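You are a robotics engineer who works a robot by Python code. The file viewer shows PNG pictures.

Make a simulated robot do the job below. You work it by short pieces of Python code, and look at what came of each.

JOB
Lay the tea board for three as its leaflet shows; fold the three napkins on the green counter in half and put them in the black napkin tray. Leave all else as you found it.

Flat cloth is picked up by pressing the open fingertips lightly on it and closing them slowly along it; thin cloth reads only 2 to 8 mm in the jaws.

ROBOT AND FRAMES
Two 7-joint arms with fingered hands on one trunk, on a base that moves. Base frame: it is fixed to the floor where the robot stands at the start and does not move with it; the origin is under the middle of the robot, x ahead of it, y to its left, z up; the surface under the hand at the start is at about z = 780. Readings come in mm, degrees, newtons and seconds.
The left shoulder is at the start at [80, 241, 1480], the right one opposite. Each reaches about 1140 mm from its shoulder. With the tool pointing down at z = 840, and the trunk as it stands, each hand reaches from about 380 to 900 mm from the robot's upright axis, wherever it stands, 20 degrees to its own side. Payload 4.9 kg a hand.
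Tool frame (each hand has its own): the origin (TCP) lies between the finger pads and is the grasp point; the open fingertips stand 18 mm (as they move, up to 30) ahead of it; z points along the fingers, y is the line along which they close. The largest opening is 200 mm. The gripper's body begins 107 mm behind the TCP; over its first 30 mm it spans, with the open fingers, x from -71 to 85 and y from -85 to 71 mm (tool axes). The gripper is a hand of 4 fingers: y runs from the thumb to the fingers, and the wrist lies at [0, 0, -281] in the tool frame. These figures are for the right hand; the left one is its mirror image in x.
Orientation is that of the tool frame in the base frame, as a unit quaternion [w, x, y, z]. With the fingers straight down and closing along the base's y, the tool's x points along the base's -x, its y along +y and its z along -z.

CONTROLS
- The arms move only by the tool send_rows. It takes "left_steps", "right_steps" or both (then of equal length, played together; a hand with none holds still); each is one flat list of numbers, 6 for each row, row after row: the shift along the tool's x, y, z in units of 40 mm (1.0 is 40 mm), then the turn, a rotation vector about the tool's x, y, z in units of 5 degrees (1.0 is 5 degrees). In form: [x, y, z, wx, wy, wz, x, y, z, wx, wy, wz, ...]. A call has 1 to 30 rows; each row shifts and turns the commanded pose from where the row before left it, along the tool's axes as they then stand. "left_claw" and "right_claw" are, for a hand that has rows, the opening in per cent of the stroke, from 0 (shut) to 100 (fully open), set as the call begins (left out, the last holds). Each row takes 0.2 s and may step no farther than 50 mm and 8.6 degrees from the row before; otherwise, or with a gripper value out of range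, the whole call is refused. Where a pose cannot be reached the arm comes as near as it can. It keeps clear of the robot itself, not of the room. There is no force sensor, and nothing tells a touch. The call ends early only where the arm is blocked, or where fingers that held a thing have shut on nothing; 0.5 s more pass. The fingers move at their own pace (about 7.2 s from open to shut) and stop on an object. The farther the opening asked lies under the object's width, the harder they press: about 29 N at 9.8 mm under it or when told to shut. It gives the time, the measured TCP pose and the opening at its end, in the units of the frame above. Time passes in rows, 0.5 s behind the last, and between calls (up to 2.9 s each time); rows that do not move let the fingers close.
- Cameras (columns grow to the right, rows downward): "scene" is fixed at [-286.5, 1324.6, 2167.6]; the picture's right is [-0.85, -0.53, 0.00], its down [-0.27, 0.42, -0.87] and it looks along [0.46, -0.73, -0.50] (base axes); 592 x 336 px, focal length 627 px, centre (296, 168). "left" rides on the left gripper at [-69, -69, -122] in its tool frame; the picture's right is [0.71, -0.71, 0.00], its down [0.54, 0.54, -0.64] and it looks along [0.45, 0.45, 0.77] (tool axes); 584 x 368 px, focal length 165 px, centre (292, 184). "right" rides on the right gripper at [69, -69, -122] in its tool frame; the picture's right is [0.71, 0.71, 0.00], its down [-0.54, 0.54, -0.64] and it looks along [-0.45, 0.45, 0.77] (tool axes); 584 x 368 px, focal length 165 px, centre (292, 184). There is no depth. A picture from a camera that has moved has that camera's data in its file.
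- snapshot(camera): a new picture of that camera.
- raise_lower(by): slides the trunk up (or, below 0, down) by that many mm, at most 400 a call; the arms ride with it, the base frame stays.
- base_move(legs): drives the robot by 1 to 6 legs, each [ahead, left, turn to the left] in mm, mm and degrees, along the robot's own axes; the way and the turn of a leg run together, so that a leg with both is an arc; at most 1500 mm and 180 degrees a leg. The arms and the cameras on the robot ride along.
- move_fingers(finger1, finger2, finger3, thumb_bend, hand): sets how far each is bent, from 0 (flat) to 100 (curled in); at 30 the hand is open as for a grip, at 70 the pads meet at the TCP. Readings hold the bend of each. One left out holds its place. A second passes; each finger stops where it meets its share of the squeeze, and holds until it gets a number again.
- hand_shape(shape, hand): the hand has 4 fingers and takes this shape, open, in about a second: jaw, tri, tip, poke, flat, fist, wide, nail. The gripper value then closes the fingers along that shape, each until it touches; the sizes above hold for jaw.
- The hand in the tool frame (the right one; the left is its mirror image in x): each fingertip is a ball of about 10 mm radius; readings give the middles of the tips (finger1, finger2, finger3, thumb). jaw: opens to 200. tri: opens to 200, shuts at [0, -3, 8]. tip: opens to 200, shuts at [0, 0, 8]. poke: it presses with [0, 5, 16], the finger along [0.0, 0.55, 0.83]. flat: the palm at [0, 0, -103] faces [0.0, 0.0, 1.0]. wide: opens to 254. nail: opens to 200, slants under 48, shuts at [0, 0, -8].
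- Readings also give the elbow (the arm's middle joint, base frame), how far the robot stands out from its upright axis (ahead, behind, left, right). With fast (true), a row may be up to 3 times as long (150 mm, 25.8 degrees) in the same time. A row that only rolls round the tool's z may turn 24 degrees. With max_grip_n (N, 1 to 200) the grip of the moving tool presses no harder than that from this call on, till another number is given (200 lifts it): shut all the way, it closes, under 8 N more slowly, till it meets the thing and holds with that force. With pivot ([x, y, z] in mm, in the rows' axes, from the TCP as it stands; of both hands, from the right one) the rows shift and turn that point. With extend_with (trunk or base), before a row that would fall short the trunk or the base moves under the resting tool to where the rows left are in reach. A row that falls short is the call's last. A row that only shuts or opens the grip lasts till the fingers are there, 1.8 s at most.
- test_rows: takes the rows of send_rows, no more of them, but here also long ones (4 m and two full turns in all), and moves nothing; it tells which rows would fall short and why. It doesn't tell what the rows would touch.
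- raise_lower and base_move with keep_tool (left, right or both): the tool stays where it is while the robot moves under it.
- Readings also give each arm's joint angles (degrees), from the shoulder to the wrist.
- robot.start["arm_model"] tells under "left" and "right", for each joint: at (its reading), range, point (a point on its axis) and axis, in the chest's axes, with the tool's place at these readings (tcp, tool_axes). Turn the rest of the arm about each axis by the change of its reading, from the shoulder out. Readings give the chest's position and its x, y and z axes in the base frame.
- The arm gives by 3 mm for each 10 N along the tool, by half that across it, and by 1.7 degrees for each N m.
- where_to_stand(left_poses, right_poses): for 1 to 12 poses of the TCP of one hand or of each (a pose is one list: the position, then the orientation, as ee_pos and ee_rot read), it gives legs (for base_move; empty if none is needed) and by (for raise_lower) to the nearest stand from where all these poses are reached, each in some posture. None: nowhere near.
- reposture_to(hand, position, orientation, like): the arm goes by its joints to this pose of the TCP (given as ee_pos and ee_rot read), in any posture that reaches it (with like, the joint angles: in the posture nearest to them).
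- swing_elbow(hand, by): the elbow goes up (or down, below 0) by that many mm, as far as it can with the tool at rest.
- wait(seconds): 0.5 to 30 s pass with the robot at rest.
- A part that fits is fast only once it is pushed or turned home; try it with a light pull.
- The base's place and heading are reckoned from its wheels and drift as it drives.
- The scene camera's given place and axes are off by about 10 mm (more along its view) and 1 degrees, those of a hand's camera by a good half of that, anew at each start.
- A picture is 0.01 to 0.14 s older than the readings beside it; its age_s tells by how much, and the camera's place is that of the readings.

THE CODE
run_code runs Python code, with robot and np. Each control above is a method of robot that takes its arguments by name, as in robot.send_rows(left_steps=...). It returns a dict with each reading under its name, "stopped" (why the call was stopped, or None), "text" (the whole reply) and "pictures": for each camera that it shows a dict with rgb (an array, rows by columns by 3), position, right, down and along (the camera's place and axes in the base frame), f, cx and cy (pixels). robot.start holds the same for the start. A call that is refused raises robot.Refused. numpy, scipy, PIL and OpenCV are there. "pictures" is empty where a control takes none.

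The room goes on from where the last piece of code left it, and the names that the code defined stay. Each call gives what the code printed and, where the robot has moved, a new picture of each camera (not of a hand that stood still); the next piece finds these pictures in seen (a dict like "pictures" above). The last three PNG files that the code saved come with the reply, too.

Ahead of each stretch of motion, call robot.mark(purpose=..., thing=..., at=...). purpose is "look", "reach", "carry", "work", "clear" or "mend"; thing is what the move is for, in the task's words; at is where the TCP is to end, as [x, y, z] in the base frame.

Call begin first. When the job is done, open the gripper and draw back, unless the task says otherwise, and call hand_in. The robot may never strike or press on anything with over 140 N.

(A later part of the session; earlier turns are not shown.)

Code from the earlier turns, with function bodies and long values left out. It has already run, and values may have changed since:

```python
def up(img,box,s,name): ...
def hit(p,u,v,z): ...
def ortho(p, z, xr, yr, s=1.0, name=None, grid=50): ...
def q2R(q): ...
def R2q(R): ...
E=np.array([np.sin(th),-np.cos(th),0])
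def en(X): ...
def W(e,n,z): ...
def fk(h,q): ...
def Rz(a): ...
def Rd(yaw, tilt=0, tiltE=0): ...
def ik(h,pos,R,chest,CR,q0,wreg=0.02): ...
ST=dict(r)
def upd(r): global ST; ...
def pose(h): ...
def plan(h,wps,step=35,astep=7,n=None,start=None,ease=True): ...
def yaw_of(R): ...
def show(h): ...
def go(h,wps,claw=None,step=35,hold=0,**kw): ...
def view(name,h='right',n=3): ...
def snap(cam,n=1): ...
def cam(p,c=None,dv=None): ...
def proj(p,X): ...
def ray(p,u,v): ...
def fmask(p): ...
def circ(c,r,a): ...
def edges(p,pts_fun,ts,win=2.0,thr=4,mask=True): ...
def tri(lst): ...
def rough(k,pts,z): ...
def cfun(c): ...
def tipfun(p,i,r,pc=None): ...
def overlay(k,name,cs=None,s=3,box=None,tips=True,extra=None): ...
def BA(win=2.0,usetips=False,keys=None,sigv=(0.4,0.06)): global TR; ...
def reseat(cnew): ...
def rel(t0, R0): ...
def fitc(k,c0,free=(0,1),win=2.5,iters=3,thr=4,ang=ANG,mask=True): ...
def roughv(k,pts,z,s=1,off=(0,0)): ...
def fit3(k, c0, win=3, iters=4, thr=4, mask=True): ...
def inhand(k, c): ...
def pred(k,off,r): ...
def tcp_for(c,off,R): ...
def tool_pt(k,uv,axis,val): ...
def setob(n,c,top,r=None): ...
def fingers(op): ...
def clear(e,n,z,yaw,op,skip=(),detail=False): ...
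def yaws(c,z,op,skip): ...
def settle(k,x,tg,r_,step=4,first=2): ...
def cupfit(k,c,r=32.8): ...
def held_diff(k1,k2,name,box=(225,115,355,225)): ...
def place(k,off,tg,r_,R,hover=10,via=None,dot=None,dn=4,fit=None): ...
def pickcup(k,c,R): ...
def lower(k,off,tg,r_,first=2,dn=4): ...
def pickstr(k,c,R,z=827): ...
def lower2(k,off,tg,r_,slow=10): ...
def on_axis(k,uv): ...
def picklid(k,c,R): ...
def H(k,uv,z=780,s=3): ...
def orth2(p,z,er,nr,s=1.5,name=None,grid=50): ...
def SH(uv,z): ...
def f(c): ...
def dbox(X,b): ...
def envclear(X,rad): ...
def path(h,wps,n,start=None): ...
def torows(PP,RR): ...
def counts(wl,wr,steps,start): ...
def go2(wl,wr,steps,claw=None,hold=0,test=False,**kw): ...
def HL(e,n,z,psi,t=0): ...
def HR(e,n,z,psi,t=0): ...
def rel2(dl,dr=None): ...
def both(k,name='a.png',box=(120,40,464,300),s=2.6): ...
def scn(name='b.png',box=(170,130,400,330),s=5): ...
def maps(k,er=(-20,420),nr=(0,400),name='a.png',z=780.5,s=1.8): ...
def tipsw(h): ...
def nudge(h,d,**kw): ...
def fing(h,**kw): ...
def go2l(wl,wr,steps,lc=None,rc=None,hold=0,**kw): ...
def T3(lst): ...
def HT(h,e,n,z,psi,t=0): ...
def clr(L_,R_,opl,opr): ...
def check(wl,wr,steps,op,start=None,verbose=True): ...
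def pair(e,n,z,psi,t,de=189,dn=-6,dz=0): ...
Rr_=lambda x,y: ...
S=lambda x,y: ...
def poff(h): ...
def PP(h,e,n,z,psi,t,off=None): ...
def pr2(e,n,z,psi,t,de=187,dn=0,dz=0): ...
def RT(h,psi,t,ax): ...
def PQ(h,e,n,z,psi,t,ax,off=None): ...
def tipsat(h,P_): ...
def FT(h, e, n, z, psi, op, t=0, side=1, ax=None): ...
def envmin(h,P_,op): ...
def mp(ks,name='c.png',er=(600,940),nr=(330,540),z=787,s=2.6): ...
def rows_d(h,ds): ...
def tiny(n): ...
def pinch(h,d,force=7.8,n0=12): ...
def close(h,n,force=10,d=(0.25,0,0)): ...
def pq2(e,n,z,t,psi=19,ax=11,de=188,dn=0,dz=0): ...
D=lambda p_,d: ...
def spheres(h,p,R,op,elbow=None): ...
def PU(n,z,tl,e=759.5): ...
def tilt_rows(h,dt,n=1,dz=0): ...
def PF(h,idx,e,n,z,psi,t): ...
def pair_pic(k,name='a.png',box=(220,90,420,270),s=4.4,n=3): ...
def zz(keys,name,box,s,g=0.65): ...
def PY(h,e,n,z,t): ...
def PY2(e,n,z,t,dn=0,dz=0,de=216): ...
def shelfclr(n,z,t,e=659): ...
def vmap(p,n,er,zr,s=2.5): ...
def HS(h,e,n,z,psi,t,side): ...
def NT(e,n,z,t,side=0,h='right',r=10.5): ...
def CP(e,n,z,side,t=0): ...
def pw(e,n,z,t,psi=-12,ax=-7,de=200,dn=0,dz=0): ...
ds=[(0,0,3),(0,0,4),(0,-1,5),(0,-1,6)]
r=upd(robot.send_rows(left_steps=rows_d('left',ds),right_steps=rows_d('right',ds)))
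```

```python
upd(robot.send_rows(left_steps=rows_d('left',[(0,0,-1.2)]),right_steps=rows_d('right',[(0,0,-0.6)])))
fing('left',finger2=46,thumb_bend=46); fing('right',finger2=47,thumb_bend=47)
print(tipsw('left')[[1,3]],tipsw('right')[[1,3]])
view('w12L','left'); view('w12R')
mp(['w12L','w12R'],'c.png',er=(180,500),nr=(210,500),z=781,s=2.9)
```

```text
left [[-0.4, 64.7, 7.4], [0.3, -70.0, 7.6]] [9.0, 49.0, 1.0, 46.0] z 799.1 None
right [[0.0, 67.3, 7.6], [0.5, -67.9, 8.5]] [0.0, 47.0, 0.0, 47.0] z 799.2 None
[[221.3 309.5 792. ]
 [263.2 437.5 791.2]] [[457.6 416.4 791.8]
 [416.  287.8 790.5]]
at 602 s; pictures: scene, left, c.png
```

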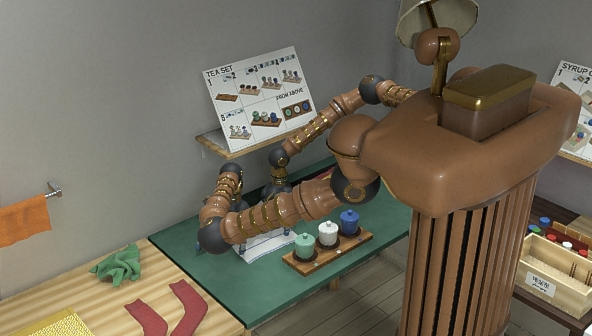

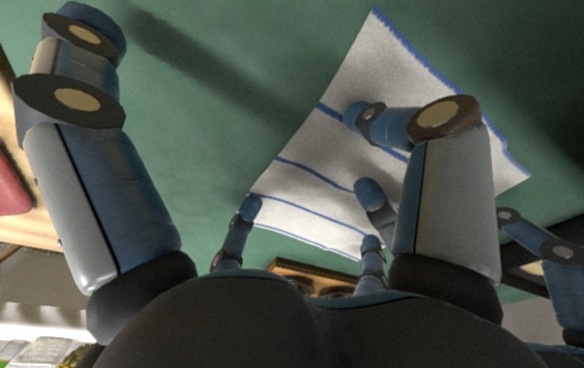

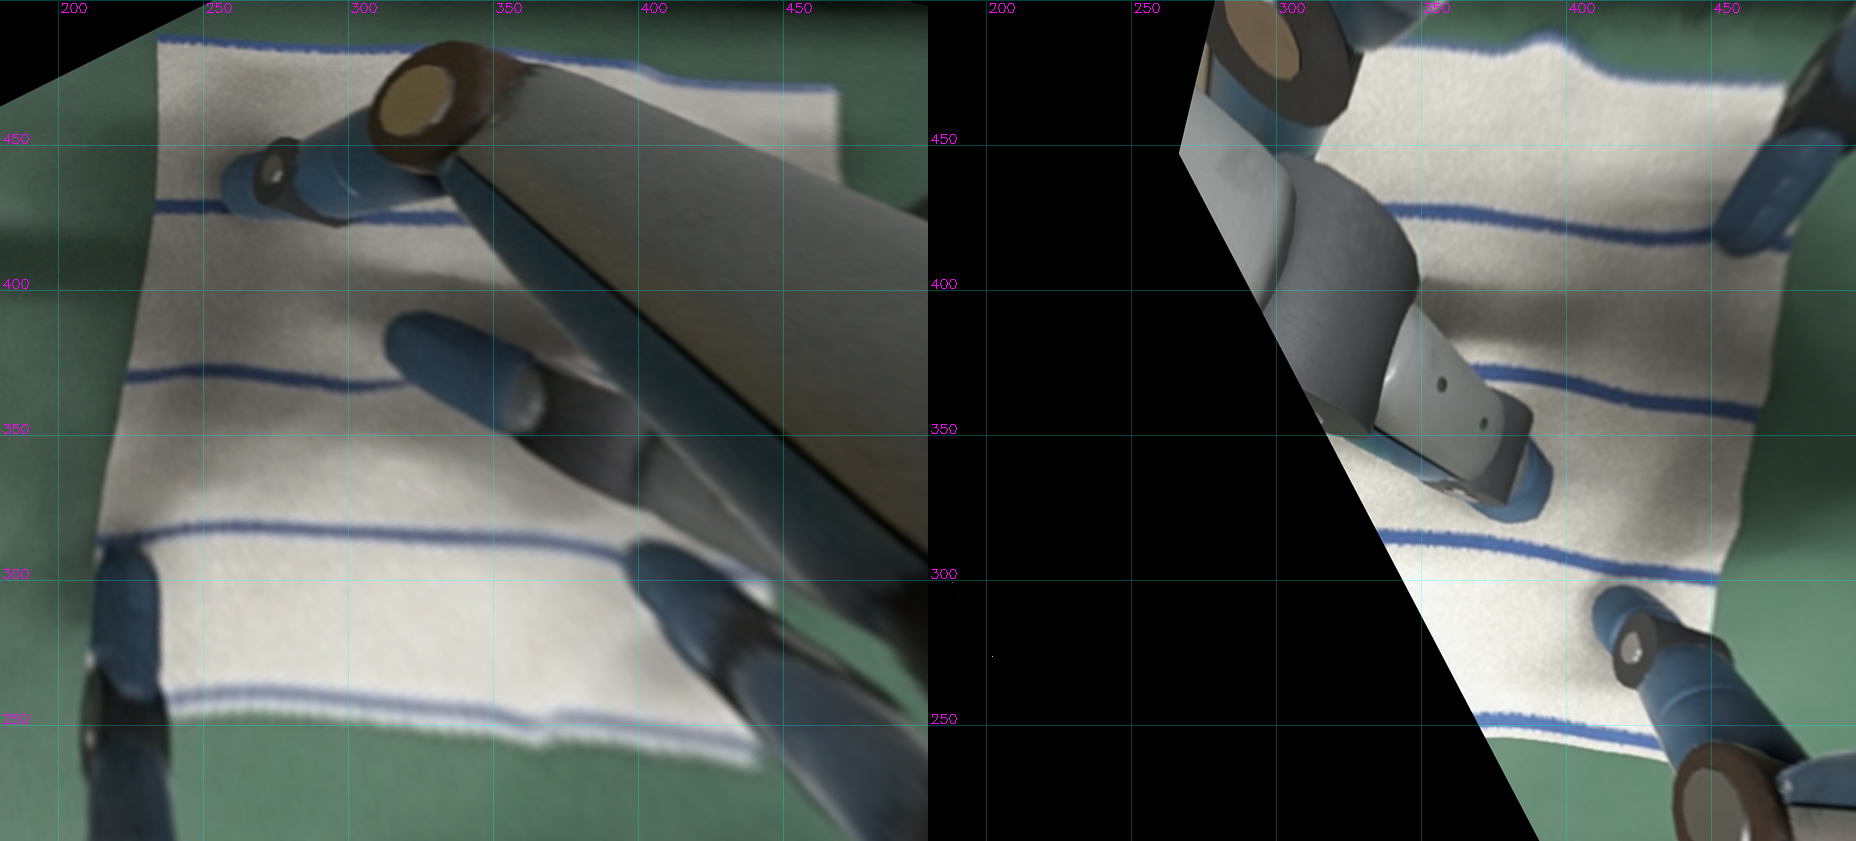

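```python
robot.mark(purpose='reach',thing='white napkin',at=[float(x) for x in HT('right',442,357,797,-18,0)[0]])
go2([HT('left',243,369,814,-18,0)],[HT('right',439,354,814,-18,0)],[8])
fing('left',finger2=61,thumb_bend=61); fing('right',finger2=61,thumb_bend=61)
go2([HT('left',247,368,808,-18,0)],[HT('right',442,357,808,-18,0)],[4],hold=2)
print(ST['left_fingertips'],ST['right_fingertips'])
view('w13L','left'); view('w13R')
mp(['w13L','w13R'],'c.png',er=(180,500),nr=(210,500),z=781,s=2.9)
print(tipsw('left')[[1,3]],tipsw('right')[[1,3]])
```

```text
left t 603.2 enz [242.3 367.8 811.6] yaw 72.1 zaxis [0.0, 0.0, -1.0] open 142.0 q [42.0, 59.9, -90.9, 89.8, 59.7, -88.9, -149.9] stopped None
right t 603.2 enz [438.8 352.9 812.2] yaw -108.1 zaxis [-0.002, -0.007, -1.0] open 142.0 q [15.5, 88.2, -121.6, 84.7, 91.2, -58.3, 87.8] stopped None
left [[-0.2, 38.7, 9.2], [0.7, -32.6, 7.9]] [9.0, 58.0, 1.0, 61.0] z 811.5 None
right [[-0.1, 35.6, 9.6], [-0.3, -31.4, 7.6]] [0.0, 59.0, 0.0, 61.0] z 812.2 None
left t 606.8 enz [246.9 367.9 808.4] yaw 71.8 zaxis [0.0, 0.006, -1.0] open 129.1 q [41.7, 59.6, -91.1, 89.7, 59.2, -88.5, -149.8] stopped None
right t 606.8 enz [441.7 356.8 808.3] yaw -108.1 zaxis [0.007, -0.002, -1.0] open 130.3 q [15.3, 87.8, -121.8, 83.9, 90.9, -58.4, 87.5] stopped None
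[[-138.9, -0.3, -9.4], [-0.4, 31.6, 8.2], [139.8, 0.6, -10.1], [0.7, -32.6, 7.9]] [[140.0, -0.2, -10.3], [-0.1, 32.1, 7.6], [-139.6, 0.8, -10.0], [-0.3, -31.4, 7.6]]
[[236.6 338.  800. ]
 [257.8 398.7 800.7]] [[451.8 387.3 800.7]
 [432.2 326.9 800.7]]
at 607 s; pictures: scene, right, left, c.png
```

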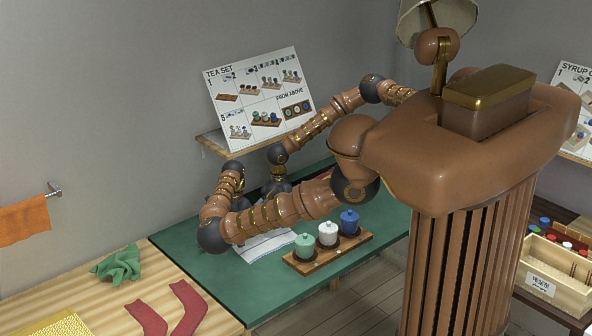

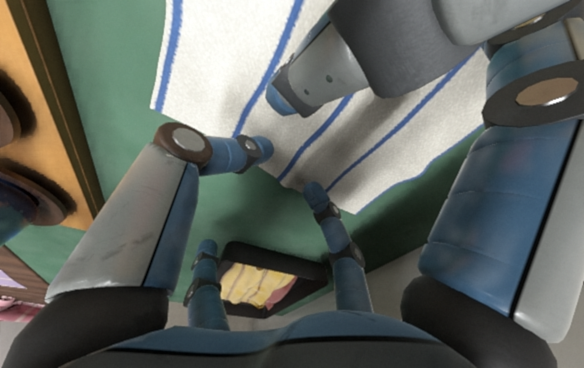

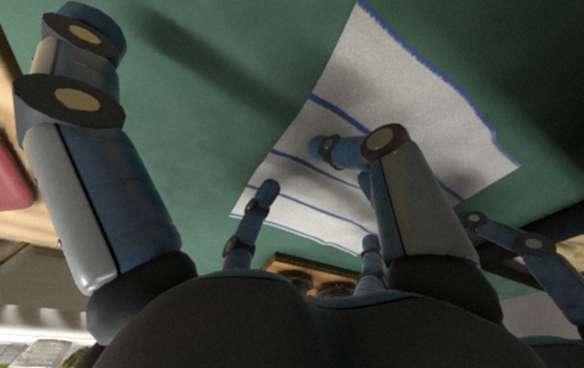

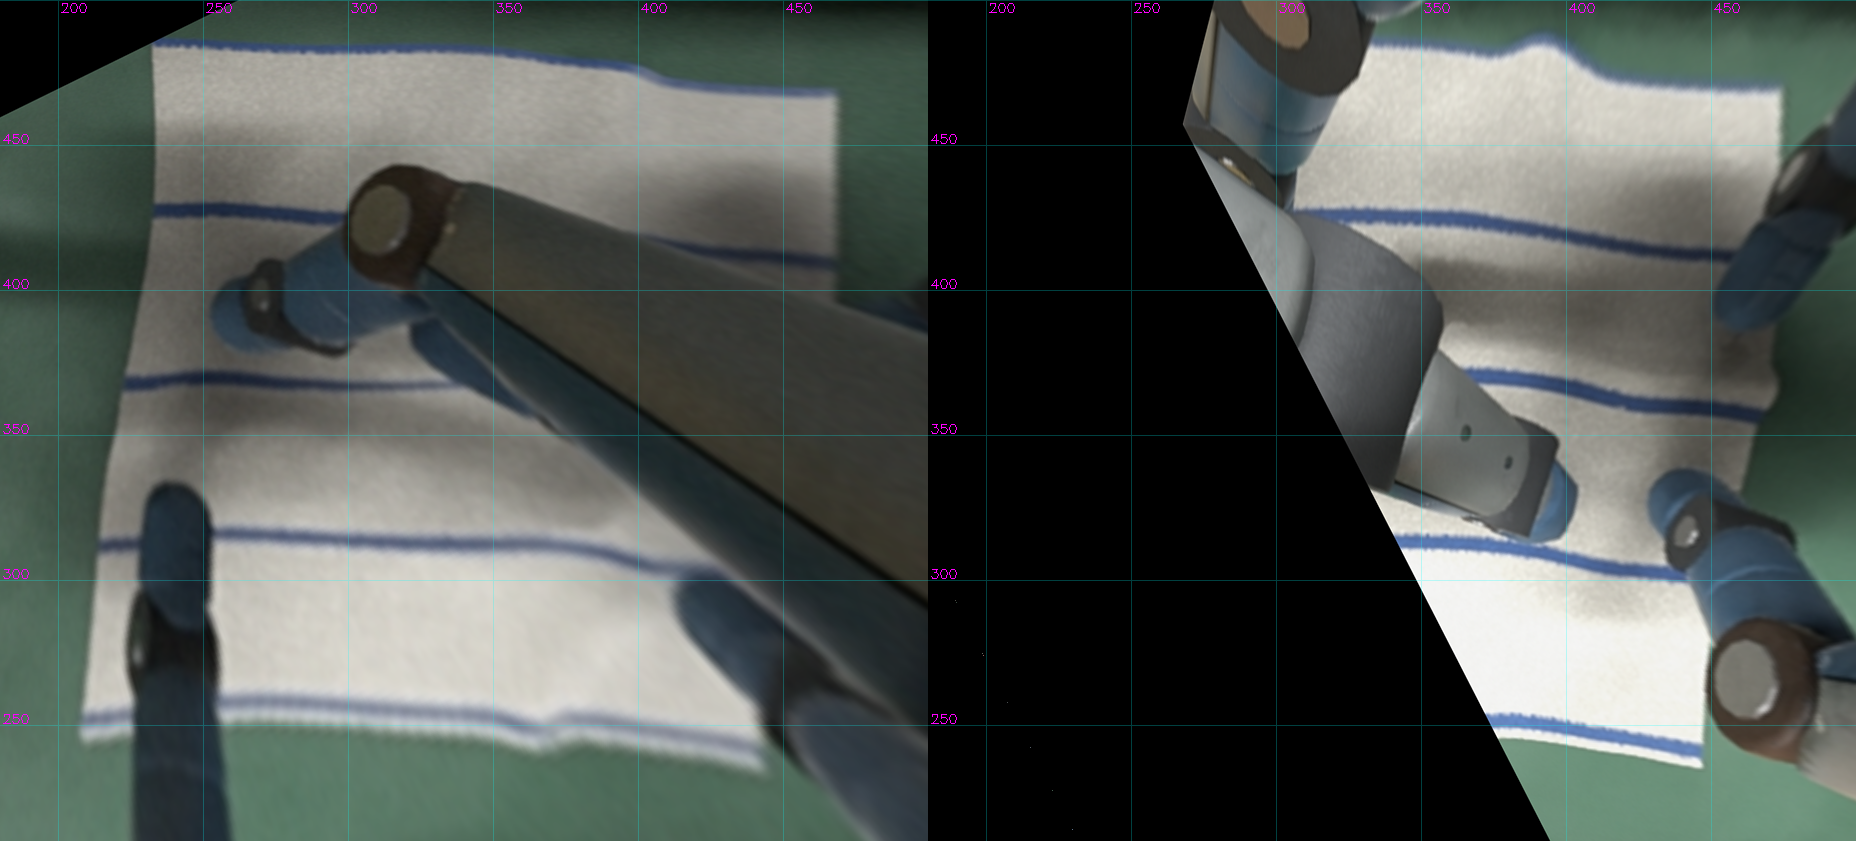

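```python
go2([HT('left',247,367,797,-18,0)],[HT('right',442,354,797.3,-18,0)],[4])
print(tipsw('left')[[1,3]],tipsw('right')[[1,3]])
robot.mark(purpose='work',thing='white napkin',at=[float(x) for x in pose('right')[0]])
for b in(64,66):
    fing('left',finger2=b,thumb_bend=b); fing('right',finger2=b,thumb_bend=b)
print(tipsw('left')[[1,3]],tipsw('right')[[1,3]])
both('w14','a.png',box=(190,70,420,260),s=4)
mp(['w14L','w14R'],'c.png',er=(180,500),nr=(210,500),z=781,s=2.9)
```

```text
left t 607.8 enz [247.4 367.  799.5] yaw 71.9 zaxis [0.001, 0.004, -1.0] open 129.1 q [41.6, 58.9, -91.6, 88.7, 58.6, -87.6, -150.2] stopped None
right t 607.8 enz [441.7 354.3 799.6] yaw -108.2 zaxis [0.0, 0.006, -1.0] open 130.3 q [15.2, 87.2, -122.8, 83.7, 90.1, -56.9, 87.9] stopped None
[[237.2 337.1 791.2]
 [258.2 397.8 791.7]] [[452.2 386.6 792.2]
 [432.1 324.5 791.8]]
left [[0.5, 29.3, 9.4], [0.1, -24.6, 8.2]] [9.0, 62.0, 1.0, 64.0] z 800.8 None
right [[1.6, 16.3, 4.7], [-0.1, -22.1, 6.4]] [0.0, 69.0, 0.0, 63.0] z 798.8 None
left [[-0.4, 28.3, 11.3], [0.2, -20.5, 8.2]] [9.0, 62.0, 1.0, 66.0] z 802.0 None
right [[0.2, 21.5, 7.5], [-0.7, -21.4, 8.3]] [0.0, 66.0, 0.0, 66.0] z 800.2 None
[[237.4 337.7 791.2]
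 [253.1 383.9 793.5]] [[447.5 373.5 792.6]
 [435.4 332.4 792. ]]
at 612 s; pictures: scene, right, left, a.png, c.png
```

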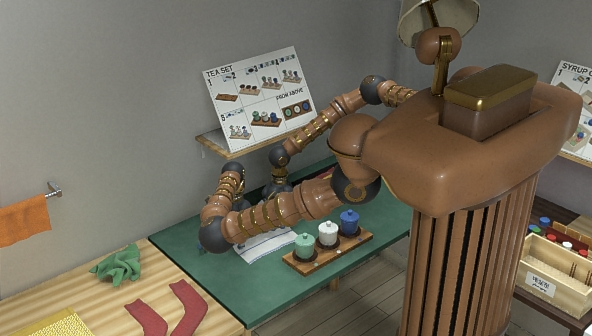

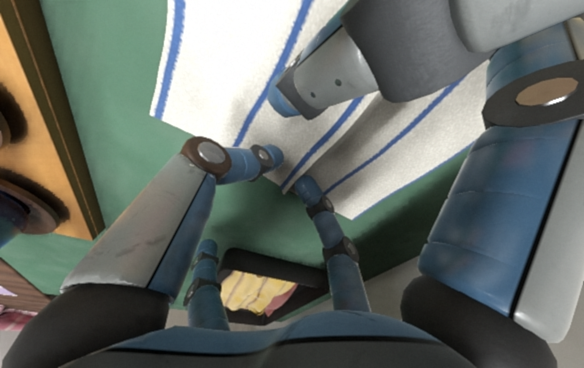

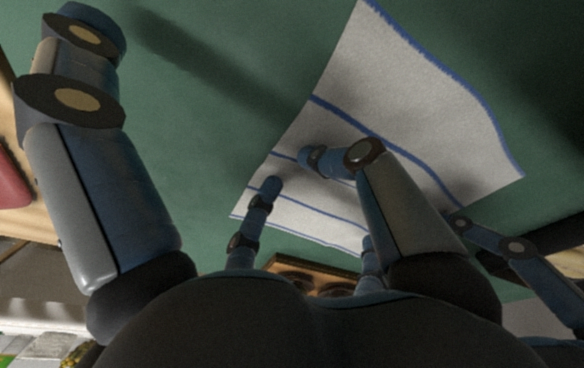

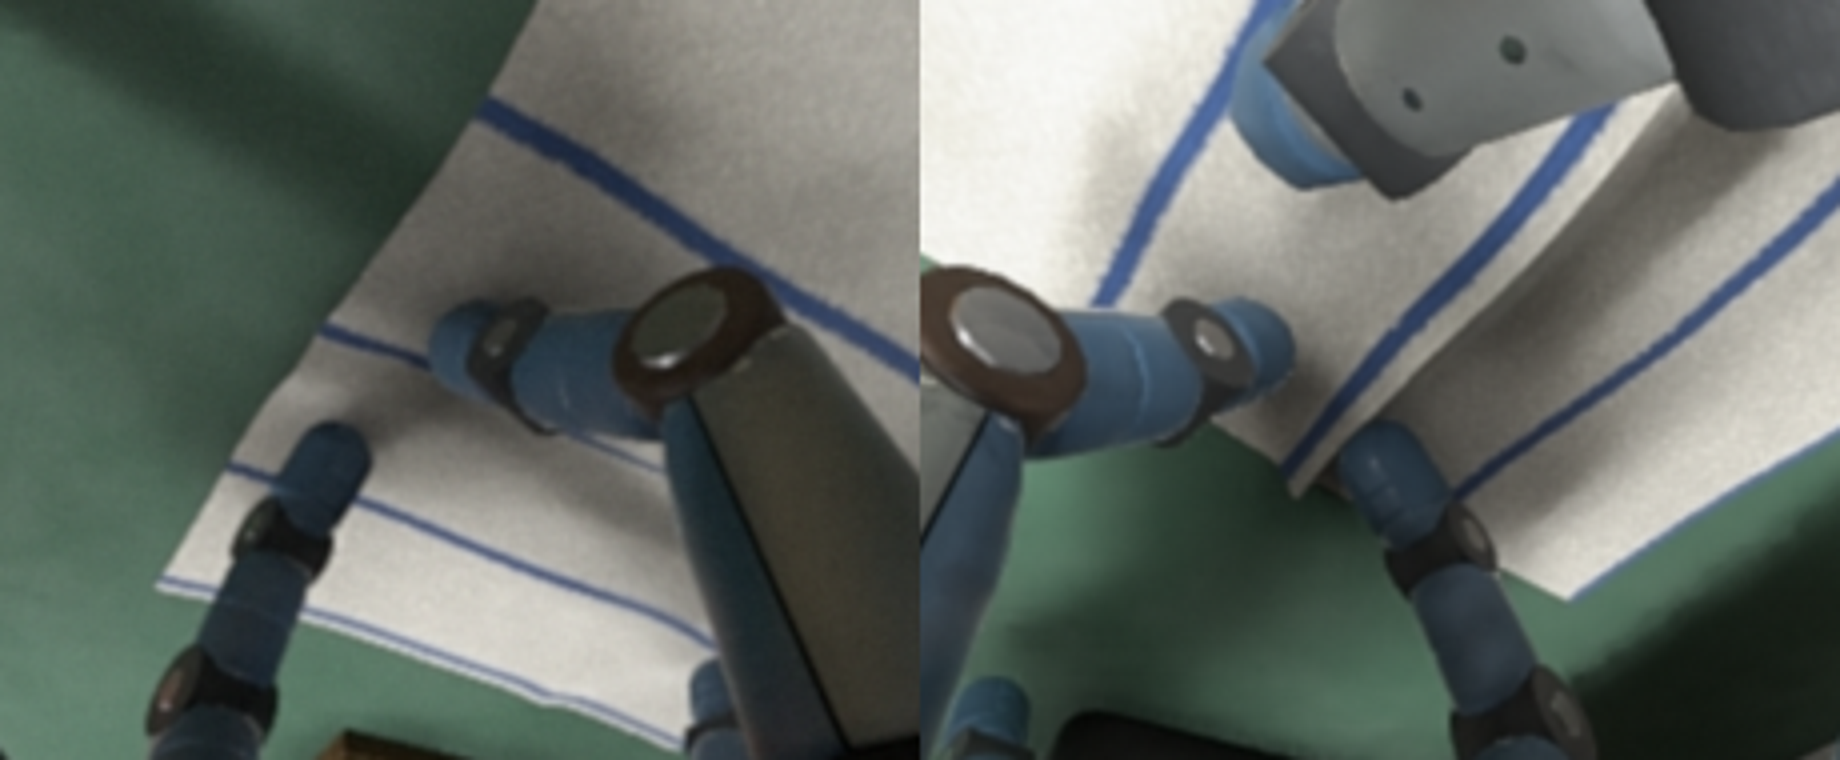

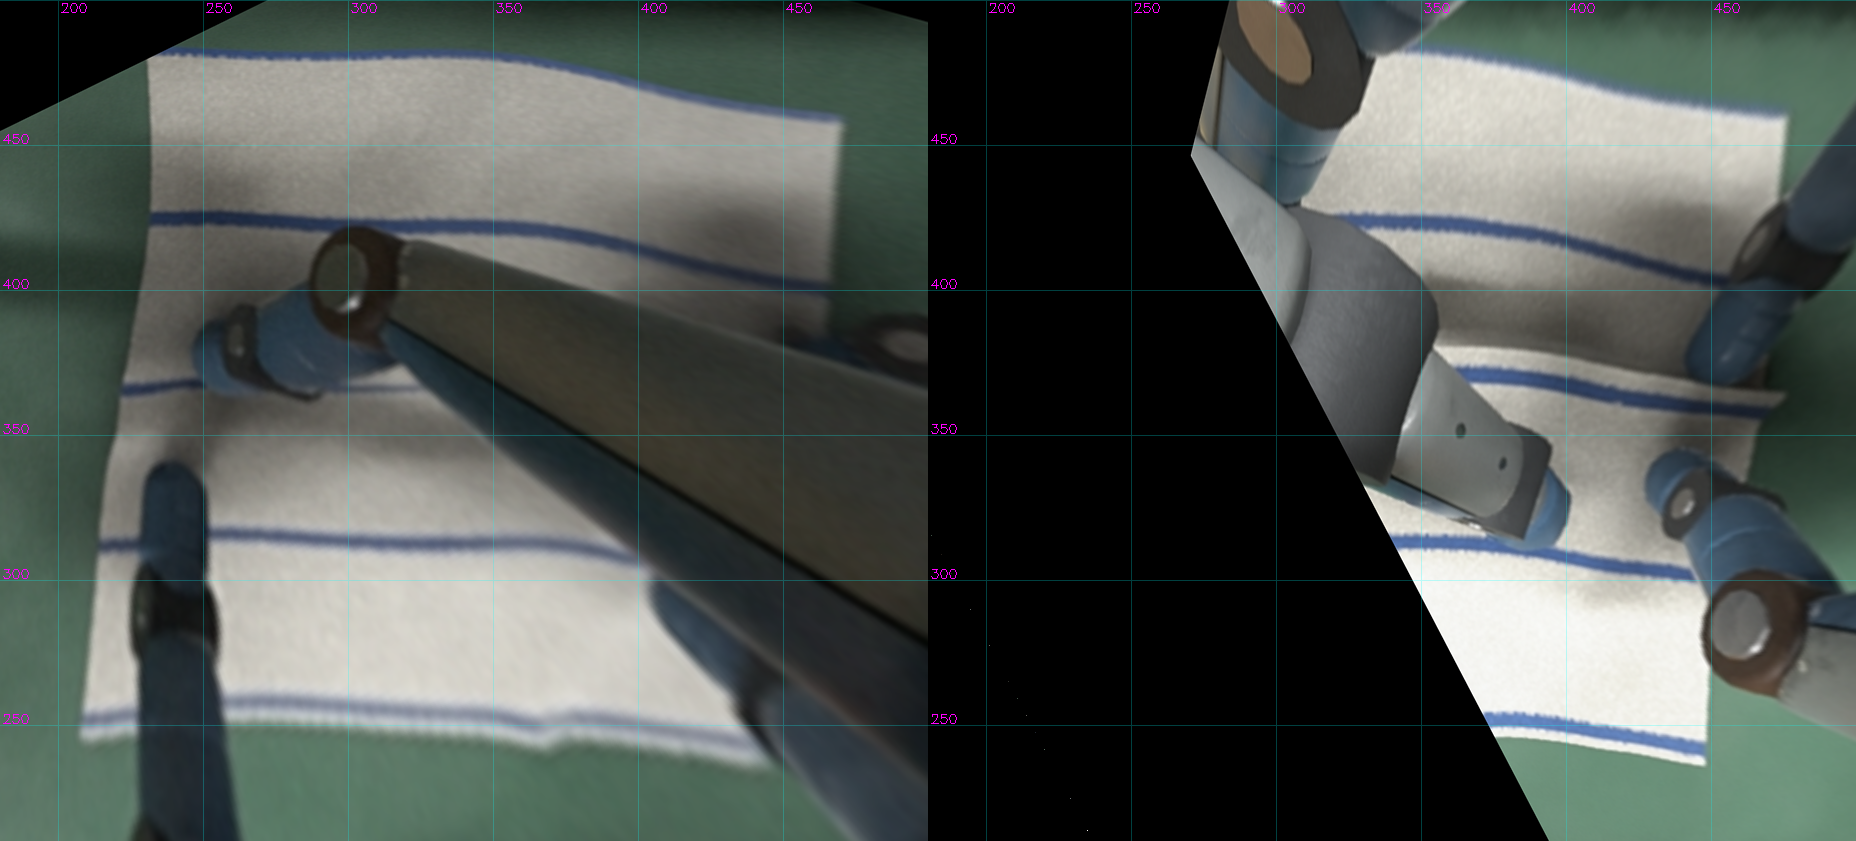

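```python
robot.mark(purpose='mend',thing='white napkin',at=[float(x) for x in HT('right',442,368,798,-18,5)[0]])
ds=[(0,0,8),(0,-4,8)]
upd(robot.send_rows(left_steps=rows_d('left',ds),right_steps=rows_d('right',ds)))
fing('left',finger2=69,thumb_bend=56); fing('right',thumb_bend=69,finger2=59)
wl=[PF('left',1,243,348,803,-18,3)]; wr=[PF('right',3,437,332,803,-18,3)]
go2(wl,wr,[4])
print(ST['left_fingertips'],ST['right_fingertips'])
wl=[PF('left',1,243,348,789.3,-18,3)]; wr=[PF('right',3,437,332,789.6,-18,3)]
go2(wl,wr,[5])
print(tipsw('left')[[1,3]],tipsw('right')[[3,1]])
both('w15','a.png',box=(190,70,420,260),s=4)
mp(['w15L','w15R'],'c.png',er=(180,500),nr=(210,500),z=781,s=2.9)
```

```text
left [[0.2, 12.9, 8.0], [-0.3, -44.0, 8.6]] [9.0, 69.0, 1.0, 56.0] z 812.7 None
right [[0.0, 37.7, 7.3], [-0.5, -11.6, 8.3]] [0.0, 59.0, 0.0, 69.0] z 813.3 None
left t 616.4 enz [247.  359.9 811.9] yaw 72.3 zaxis [0.016, 0.046, -0.999] open 132.2 q [44.3, 58.6, -92.0, 93.6, 56.9, -87.6, -148.1] stopped None
right t 616.4 enz [439.6 342.9 811.4] yaw -108.2 zaxis [0.021, 0.051, -0.999] open 127.1 q [15.4, 89.2, -123.3, 88.9, 85.8, -56.9, 94.5] stopped None
[[-138.9, -0.3, -9.4], [0.2, 12.9, 8.0], [139.8, 0.6, -10.1], [-0.3, -44.0, 8.6]] [[140.0, -0.2, -10.3], [0.0, 37.7, 7.3], [-139.6, 0.8, -10.0], [-0.5, -11.6, 8.3]]
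left t 617.5 enz [245.7 359.4 799.7] yaw 72.0 zaxis [0.013, 0.049, -0.999] open 132.2 q [44.3, 58.0, -92.8, 92.5, 56.0, -86.5, -148.9] stopped None
right t 617.5 enz [439.7 342.2 800.2] yaw -108.2 zaxis [0.019, 0.049, -0.999] open 127.1 q [14.9, 88.4, -124.2, 87.8, 85.7, -56.0, 94.2] stopped None
[[242.3 348.6 792.3]
 [259.1 401.7 793.4]] [[436.7 331.4 791.3]
 [451.6 378.3 794.9]]
at 617 s; pictures: scene, right, left, a.png, c.png
```

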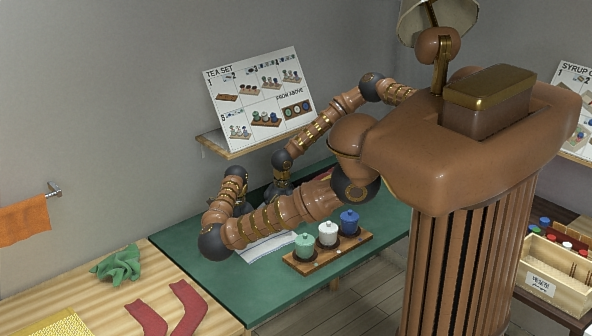

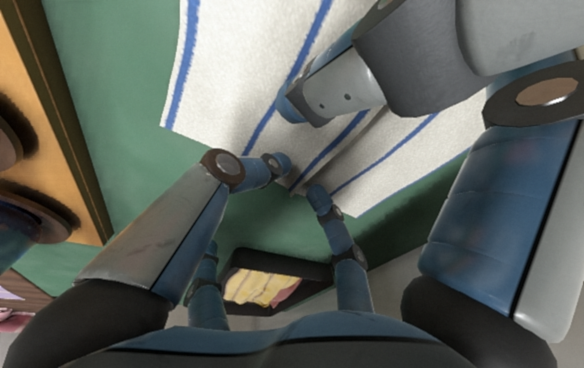

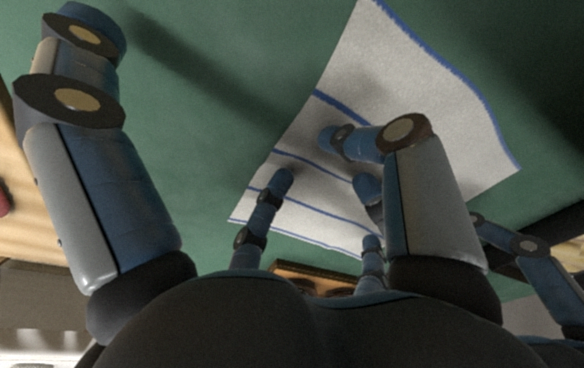

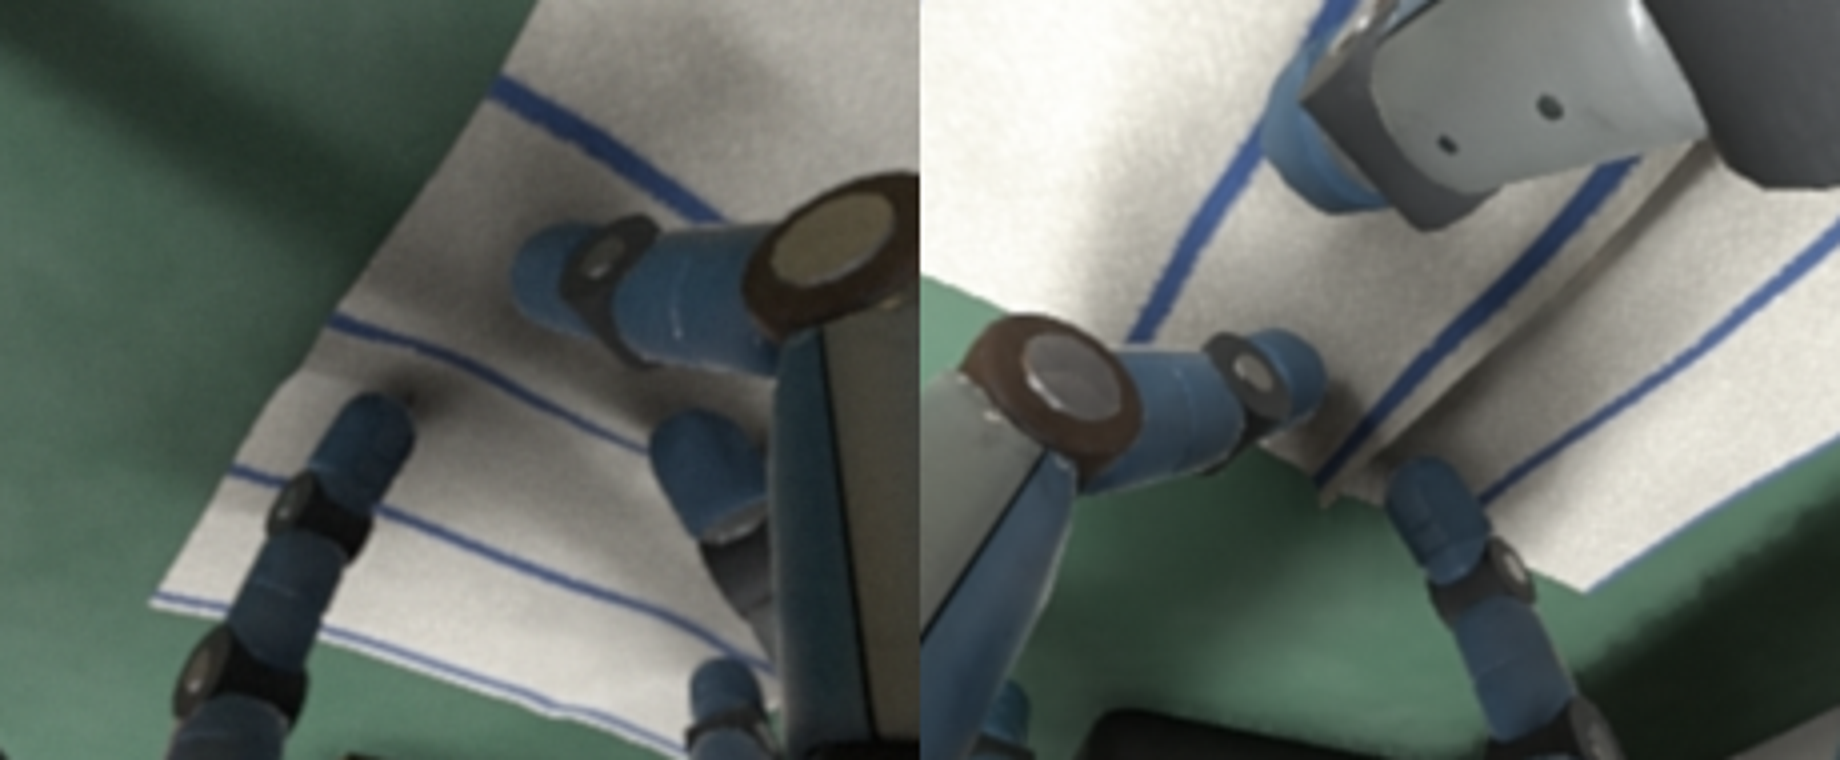

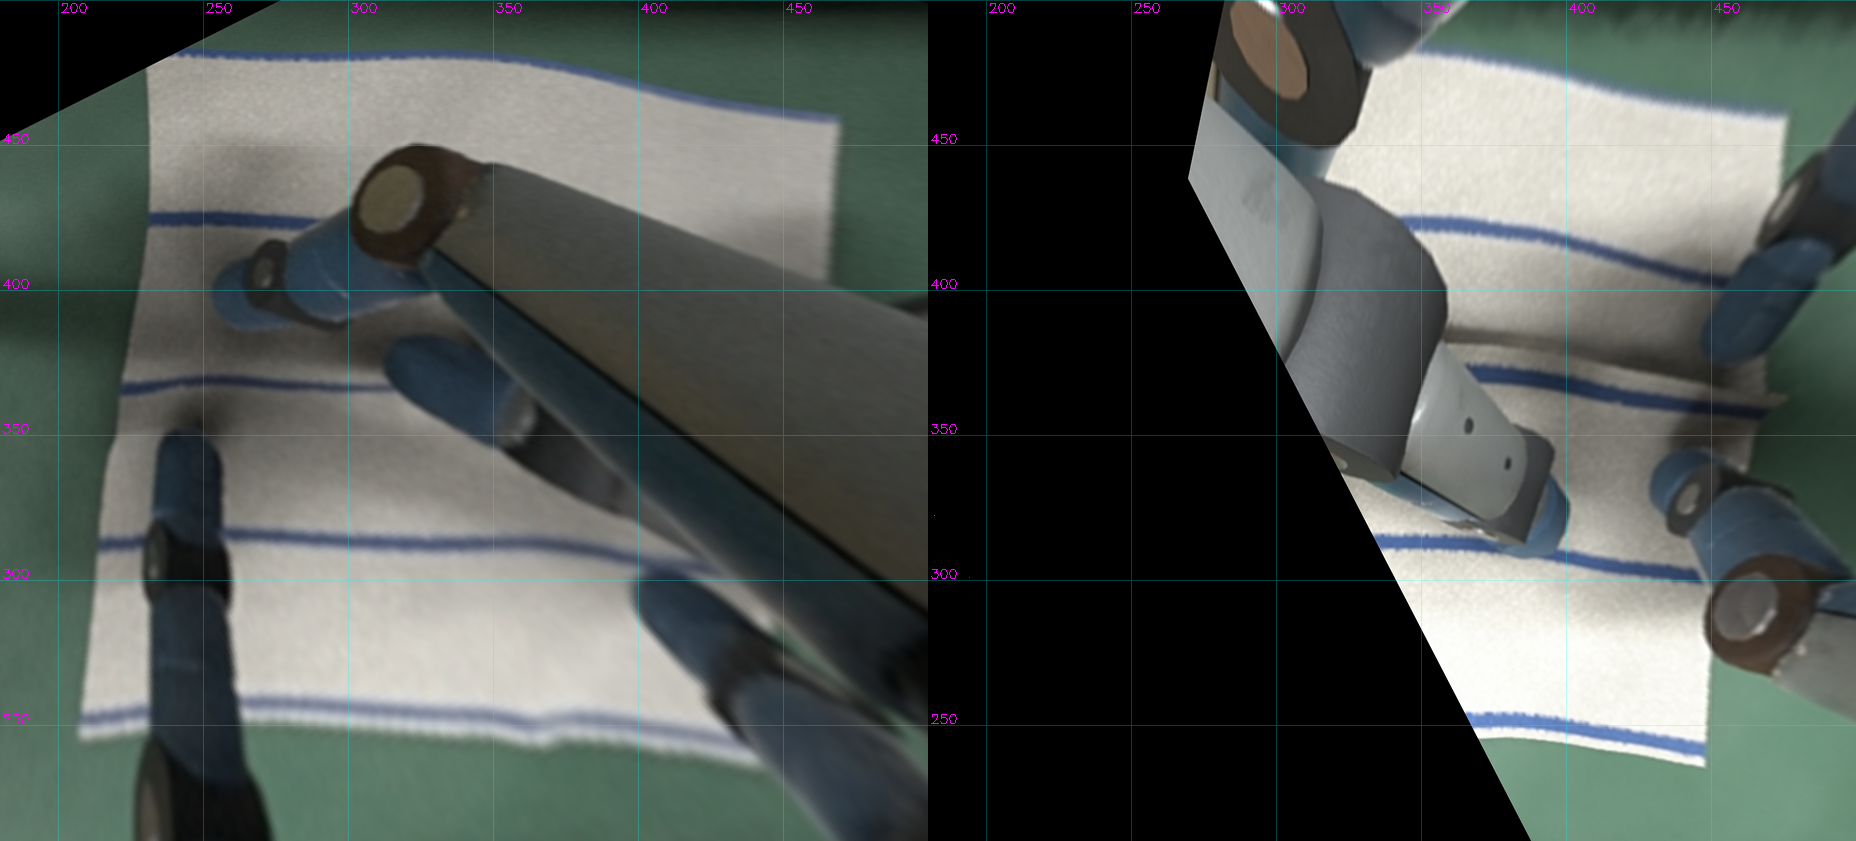

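```python
robot.mark(purpose='work',thing='white napkin',at=[float(x) for x in HT('right',442,368,798,-18,5)[0]])
def step(dl,dr,bl,br,dt=0.7):
    rl=rows_d('left',[(dl*0.09/2,dl/2,0)]*2); rr=rows_d('right',[(dr*0.09/2,dr/2,0)]*2)
    for rws,h in((rl,'left'),(rr,'right')):
        w=pose(h)[1].T@E*dt/5/2
        for i in(0,6): rws[i+3:i+6]=[float(x) for x in w]
    r=upd(robot.send_rows(left_steps=rl,right_steps=rr))
    if bl: fing('left',thumb_bend=bl)
    if br: fing('right',finger2=br)
    print(np.round(tipsw('left')[[1,3]],1).tolist(),np.round(tipsw('right')[[3,1]],1).tolist(),r['stopped'])
step(11,8,61,62.5)
step(11,8,65.5,66)
both('w16','a.png',box=(190,70,420,260),s=4)
mp(['w16L','w16R'],'c.png',er=(180,500),nr=(210,500),z=781,s=2.9)
```

```text
left [[0.9, 14.3, 8.4], [-0.4, -31.8, 7.3]] [9.0, 68.0, 1.0, 61.0] z 800.7 None
right [[0.1, 29.9, 7.8], [-0.1, -13.5, 8.6]] [0.0, 62.0, 0.0, 69.0] z 801.1 None
[[243.8, 356.2, 791.5], [256.7, 400.4, 795.2]] [[436.6, 336.3, 791.7], [449.8, 377.5, 795.0]] None
left [[0.9, 14.3, 8.4], [-0.7, -22.0, 8.0]] [9.0, 68.0, 1.0, 65.0] z 800.8 None
right [[-0.8, 19.9, 9.0], [0.5, -13.6, 8.5]] [0.0, 66.0, 0.0, 69.0] z 801.3 None
[[245.2, 368.1, 791.4], [254.9, 403.0, 794.4]] [[436.4, 344.0, 791.9], [448.0, 375.5, 793.6]] None
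at 623 s; pictures: scene, right, left, a.png, c.png
```

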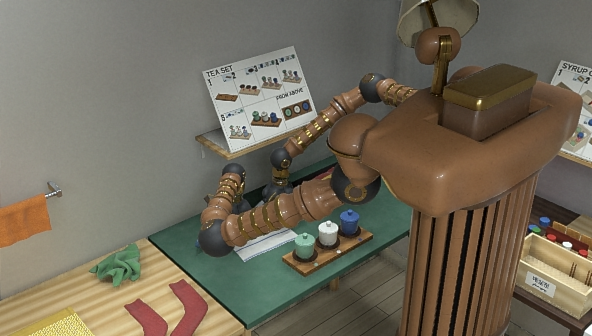

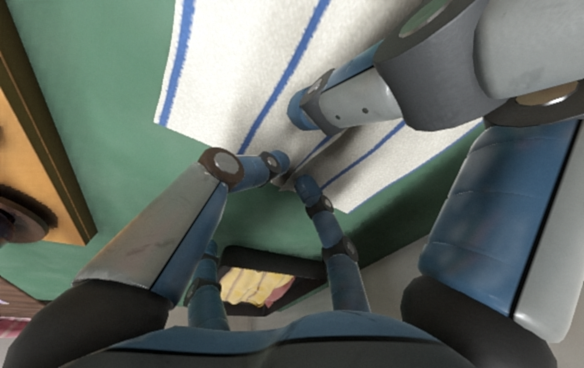

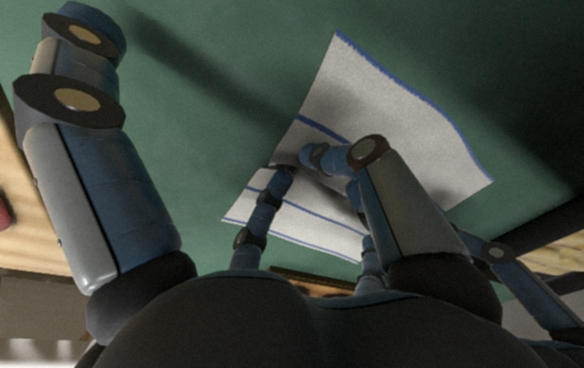

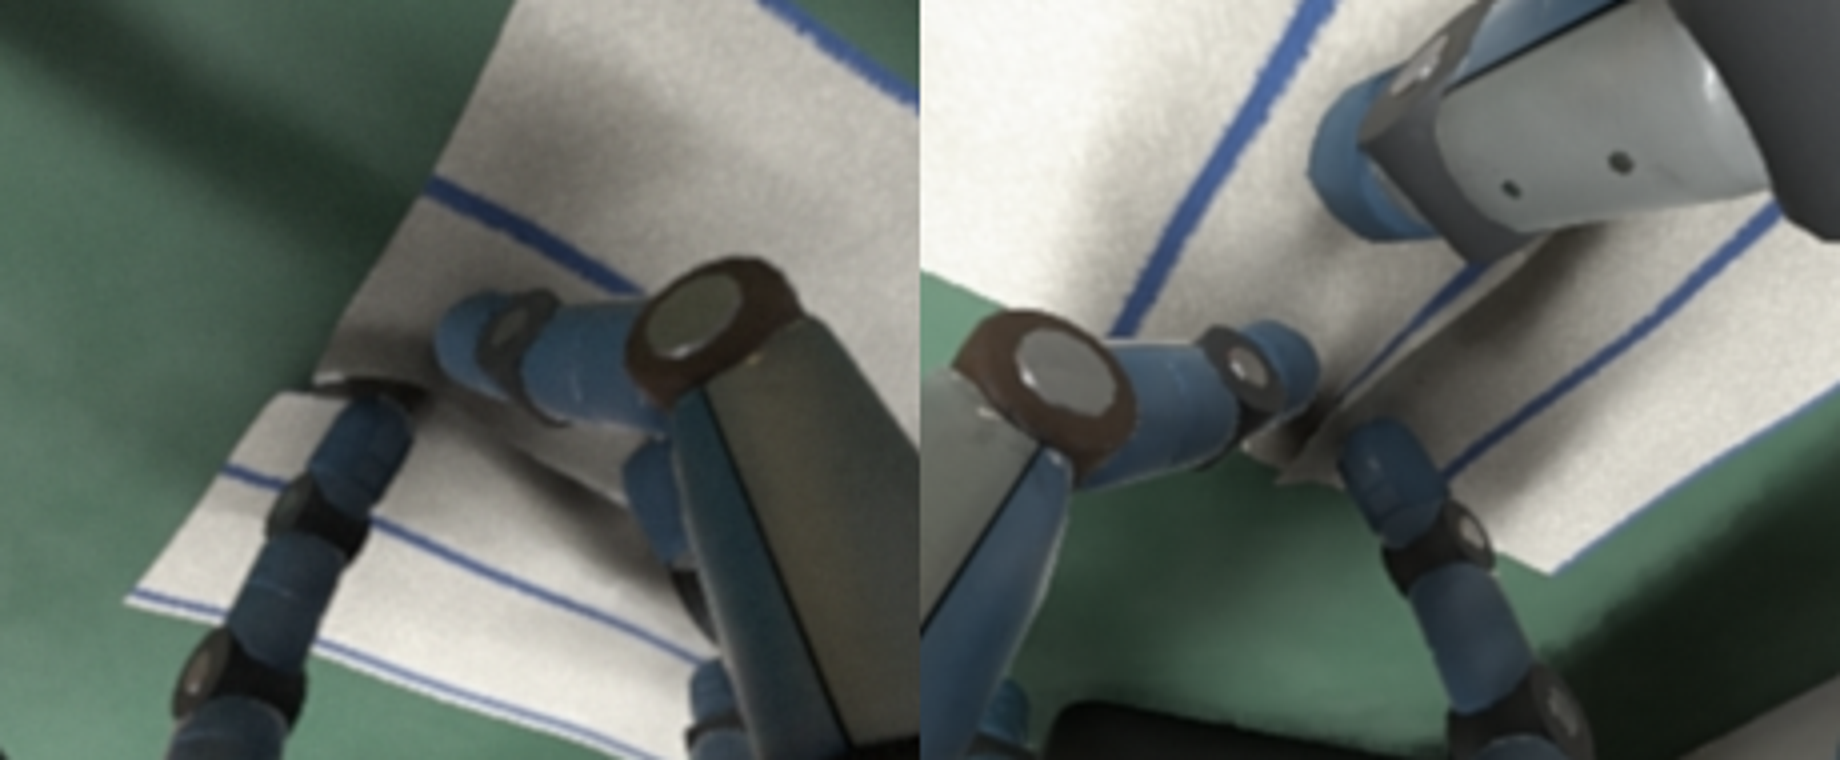

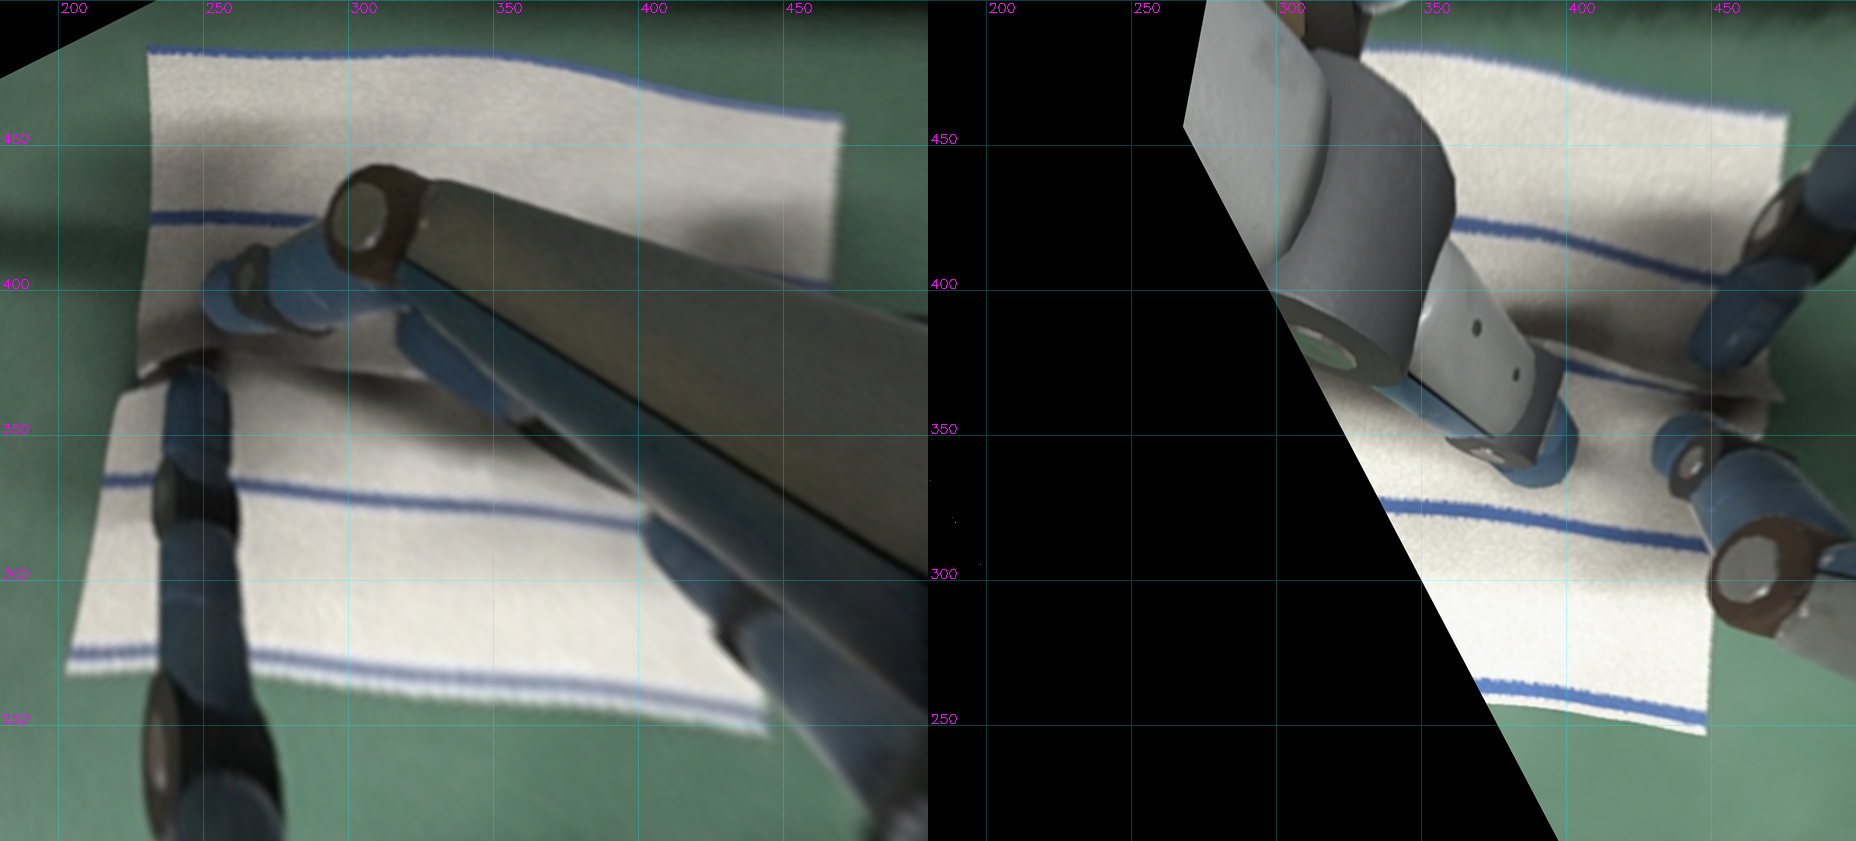

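```python
step(11,10,69,69)
both('w17','a.png',box=(220,100,390,240),s=5.4)
mp(['w17L','w17R'],'c.png',er=(180,500),nr=(210,500),z=781,s=2.9)
```

```text
left [[0.9, 14.3, 8.4], [0.5, -11.5, 9.1]] [9.0, 68.0, 1.0, 69.0] z 800.8 None
right [[0.5, 12.1, 8.0], [0.5, -13.7, 8.8]] [0.0, 69.0, 0.0, 69.0] z 801.5 None
[[246.0, 377.8, 791.3], [253.6, 402.4, 792.7]] [[437.1, 354.8, 791.6], [445.0, 379.2, 794.5]] None
at 625 s; pictures: scene, right, left, a.png, c.png
```

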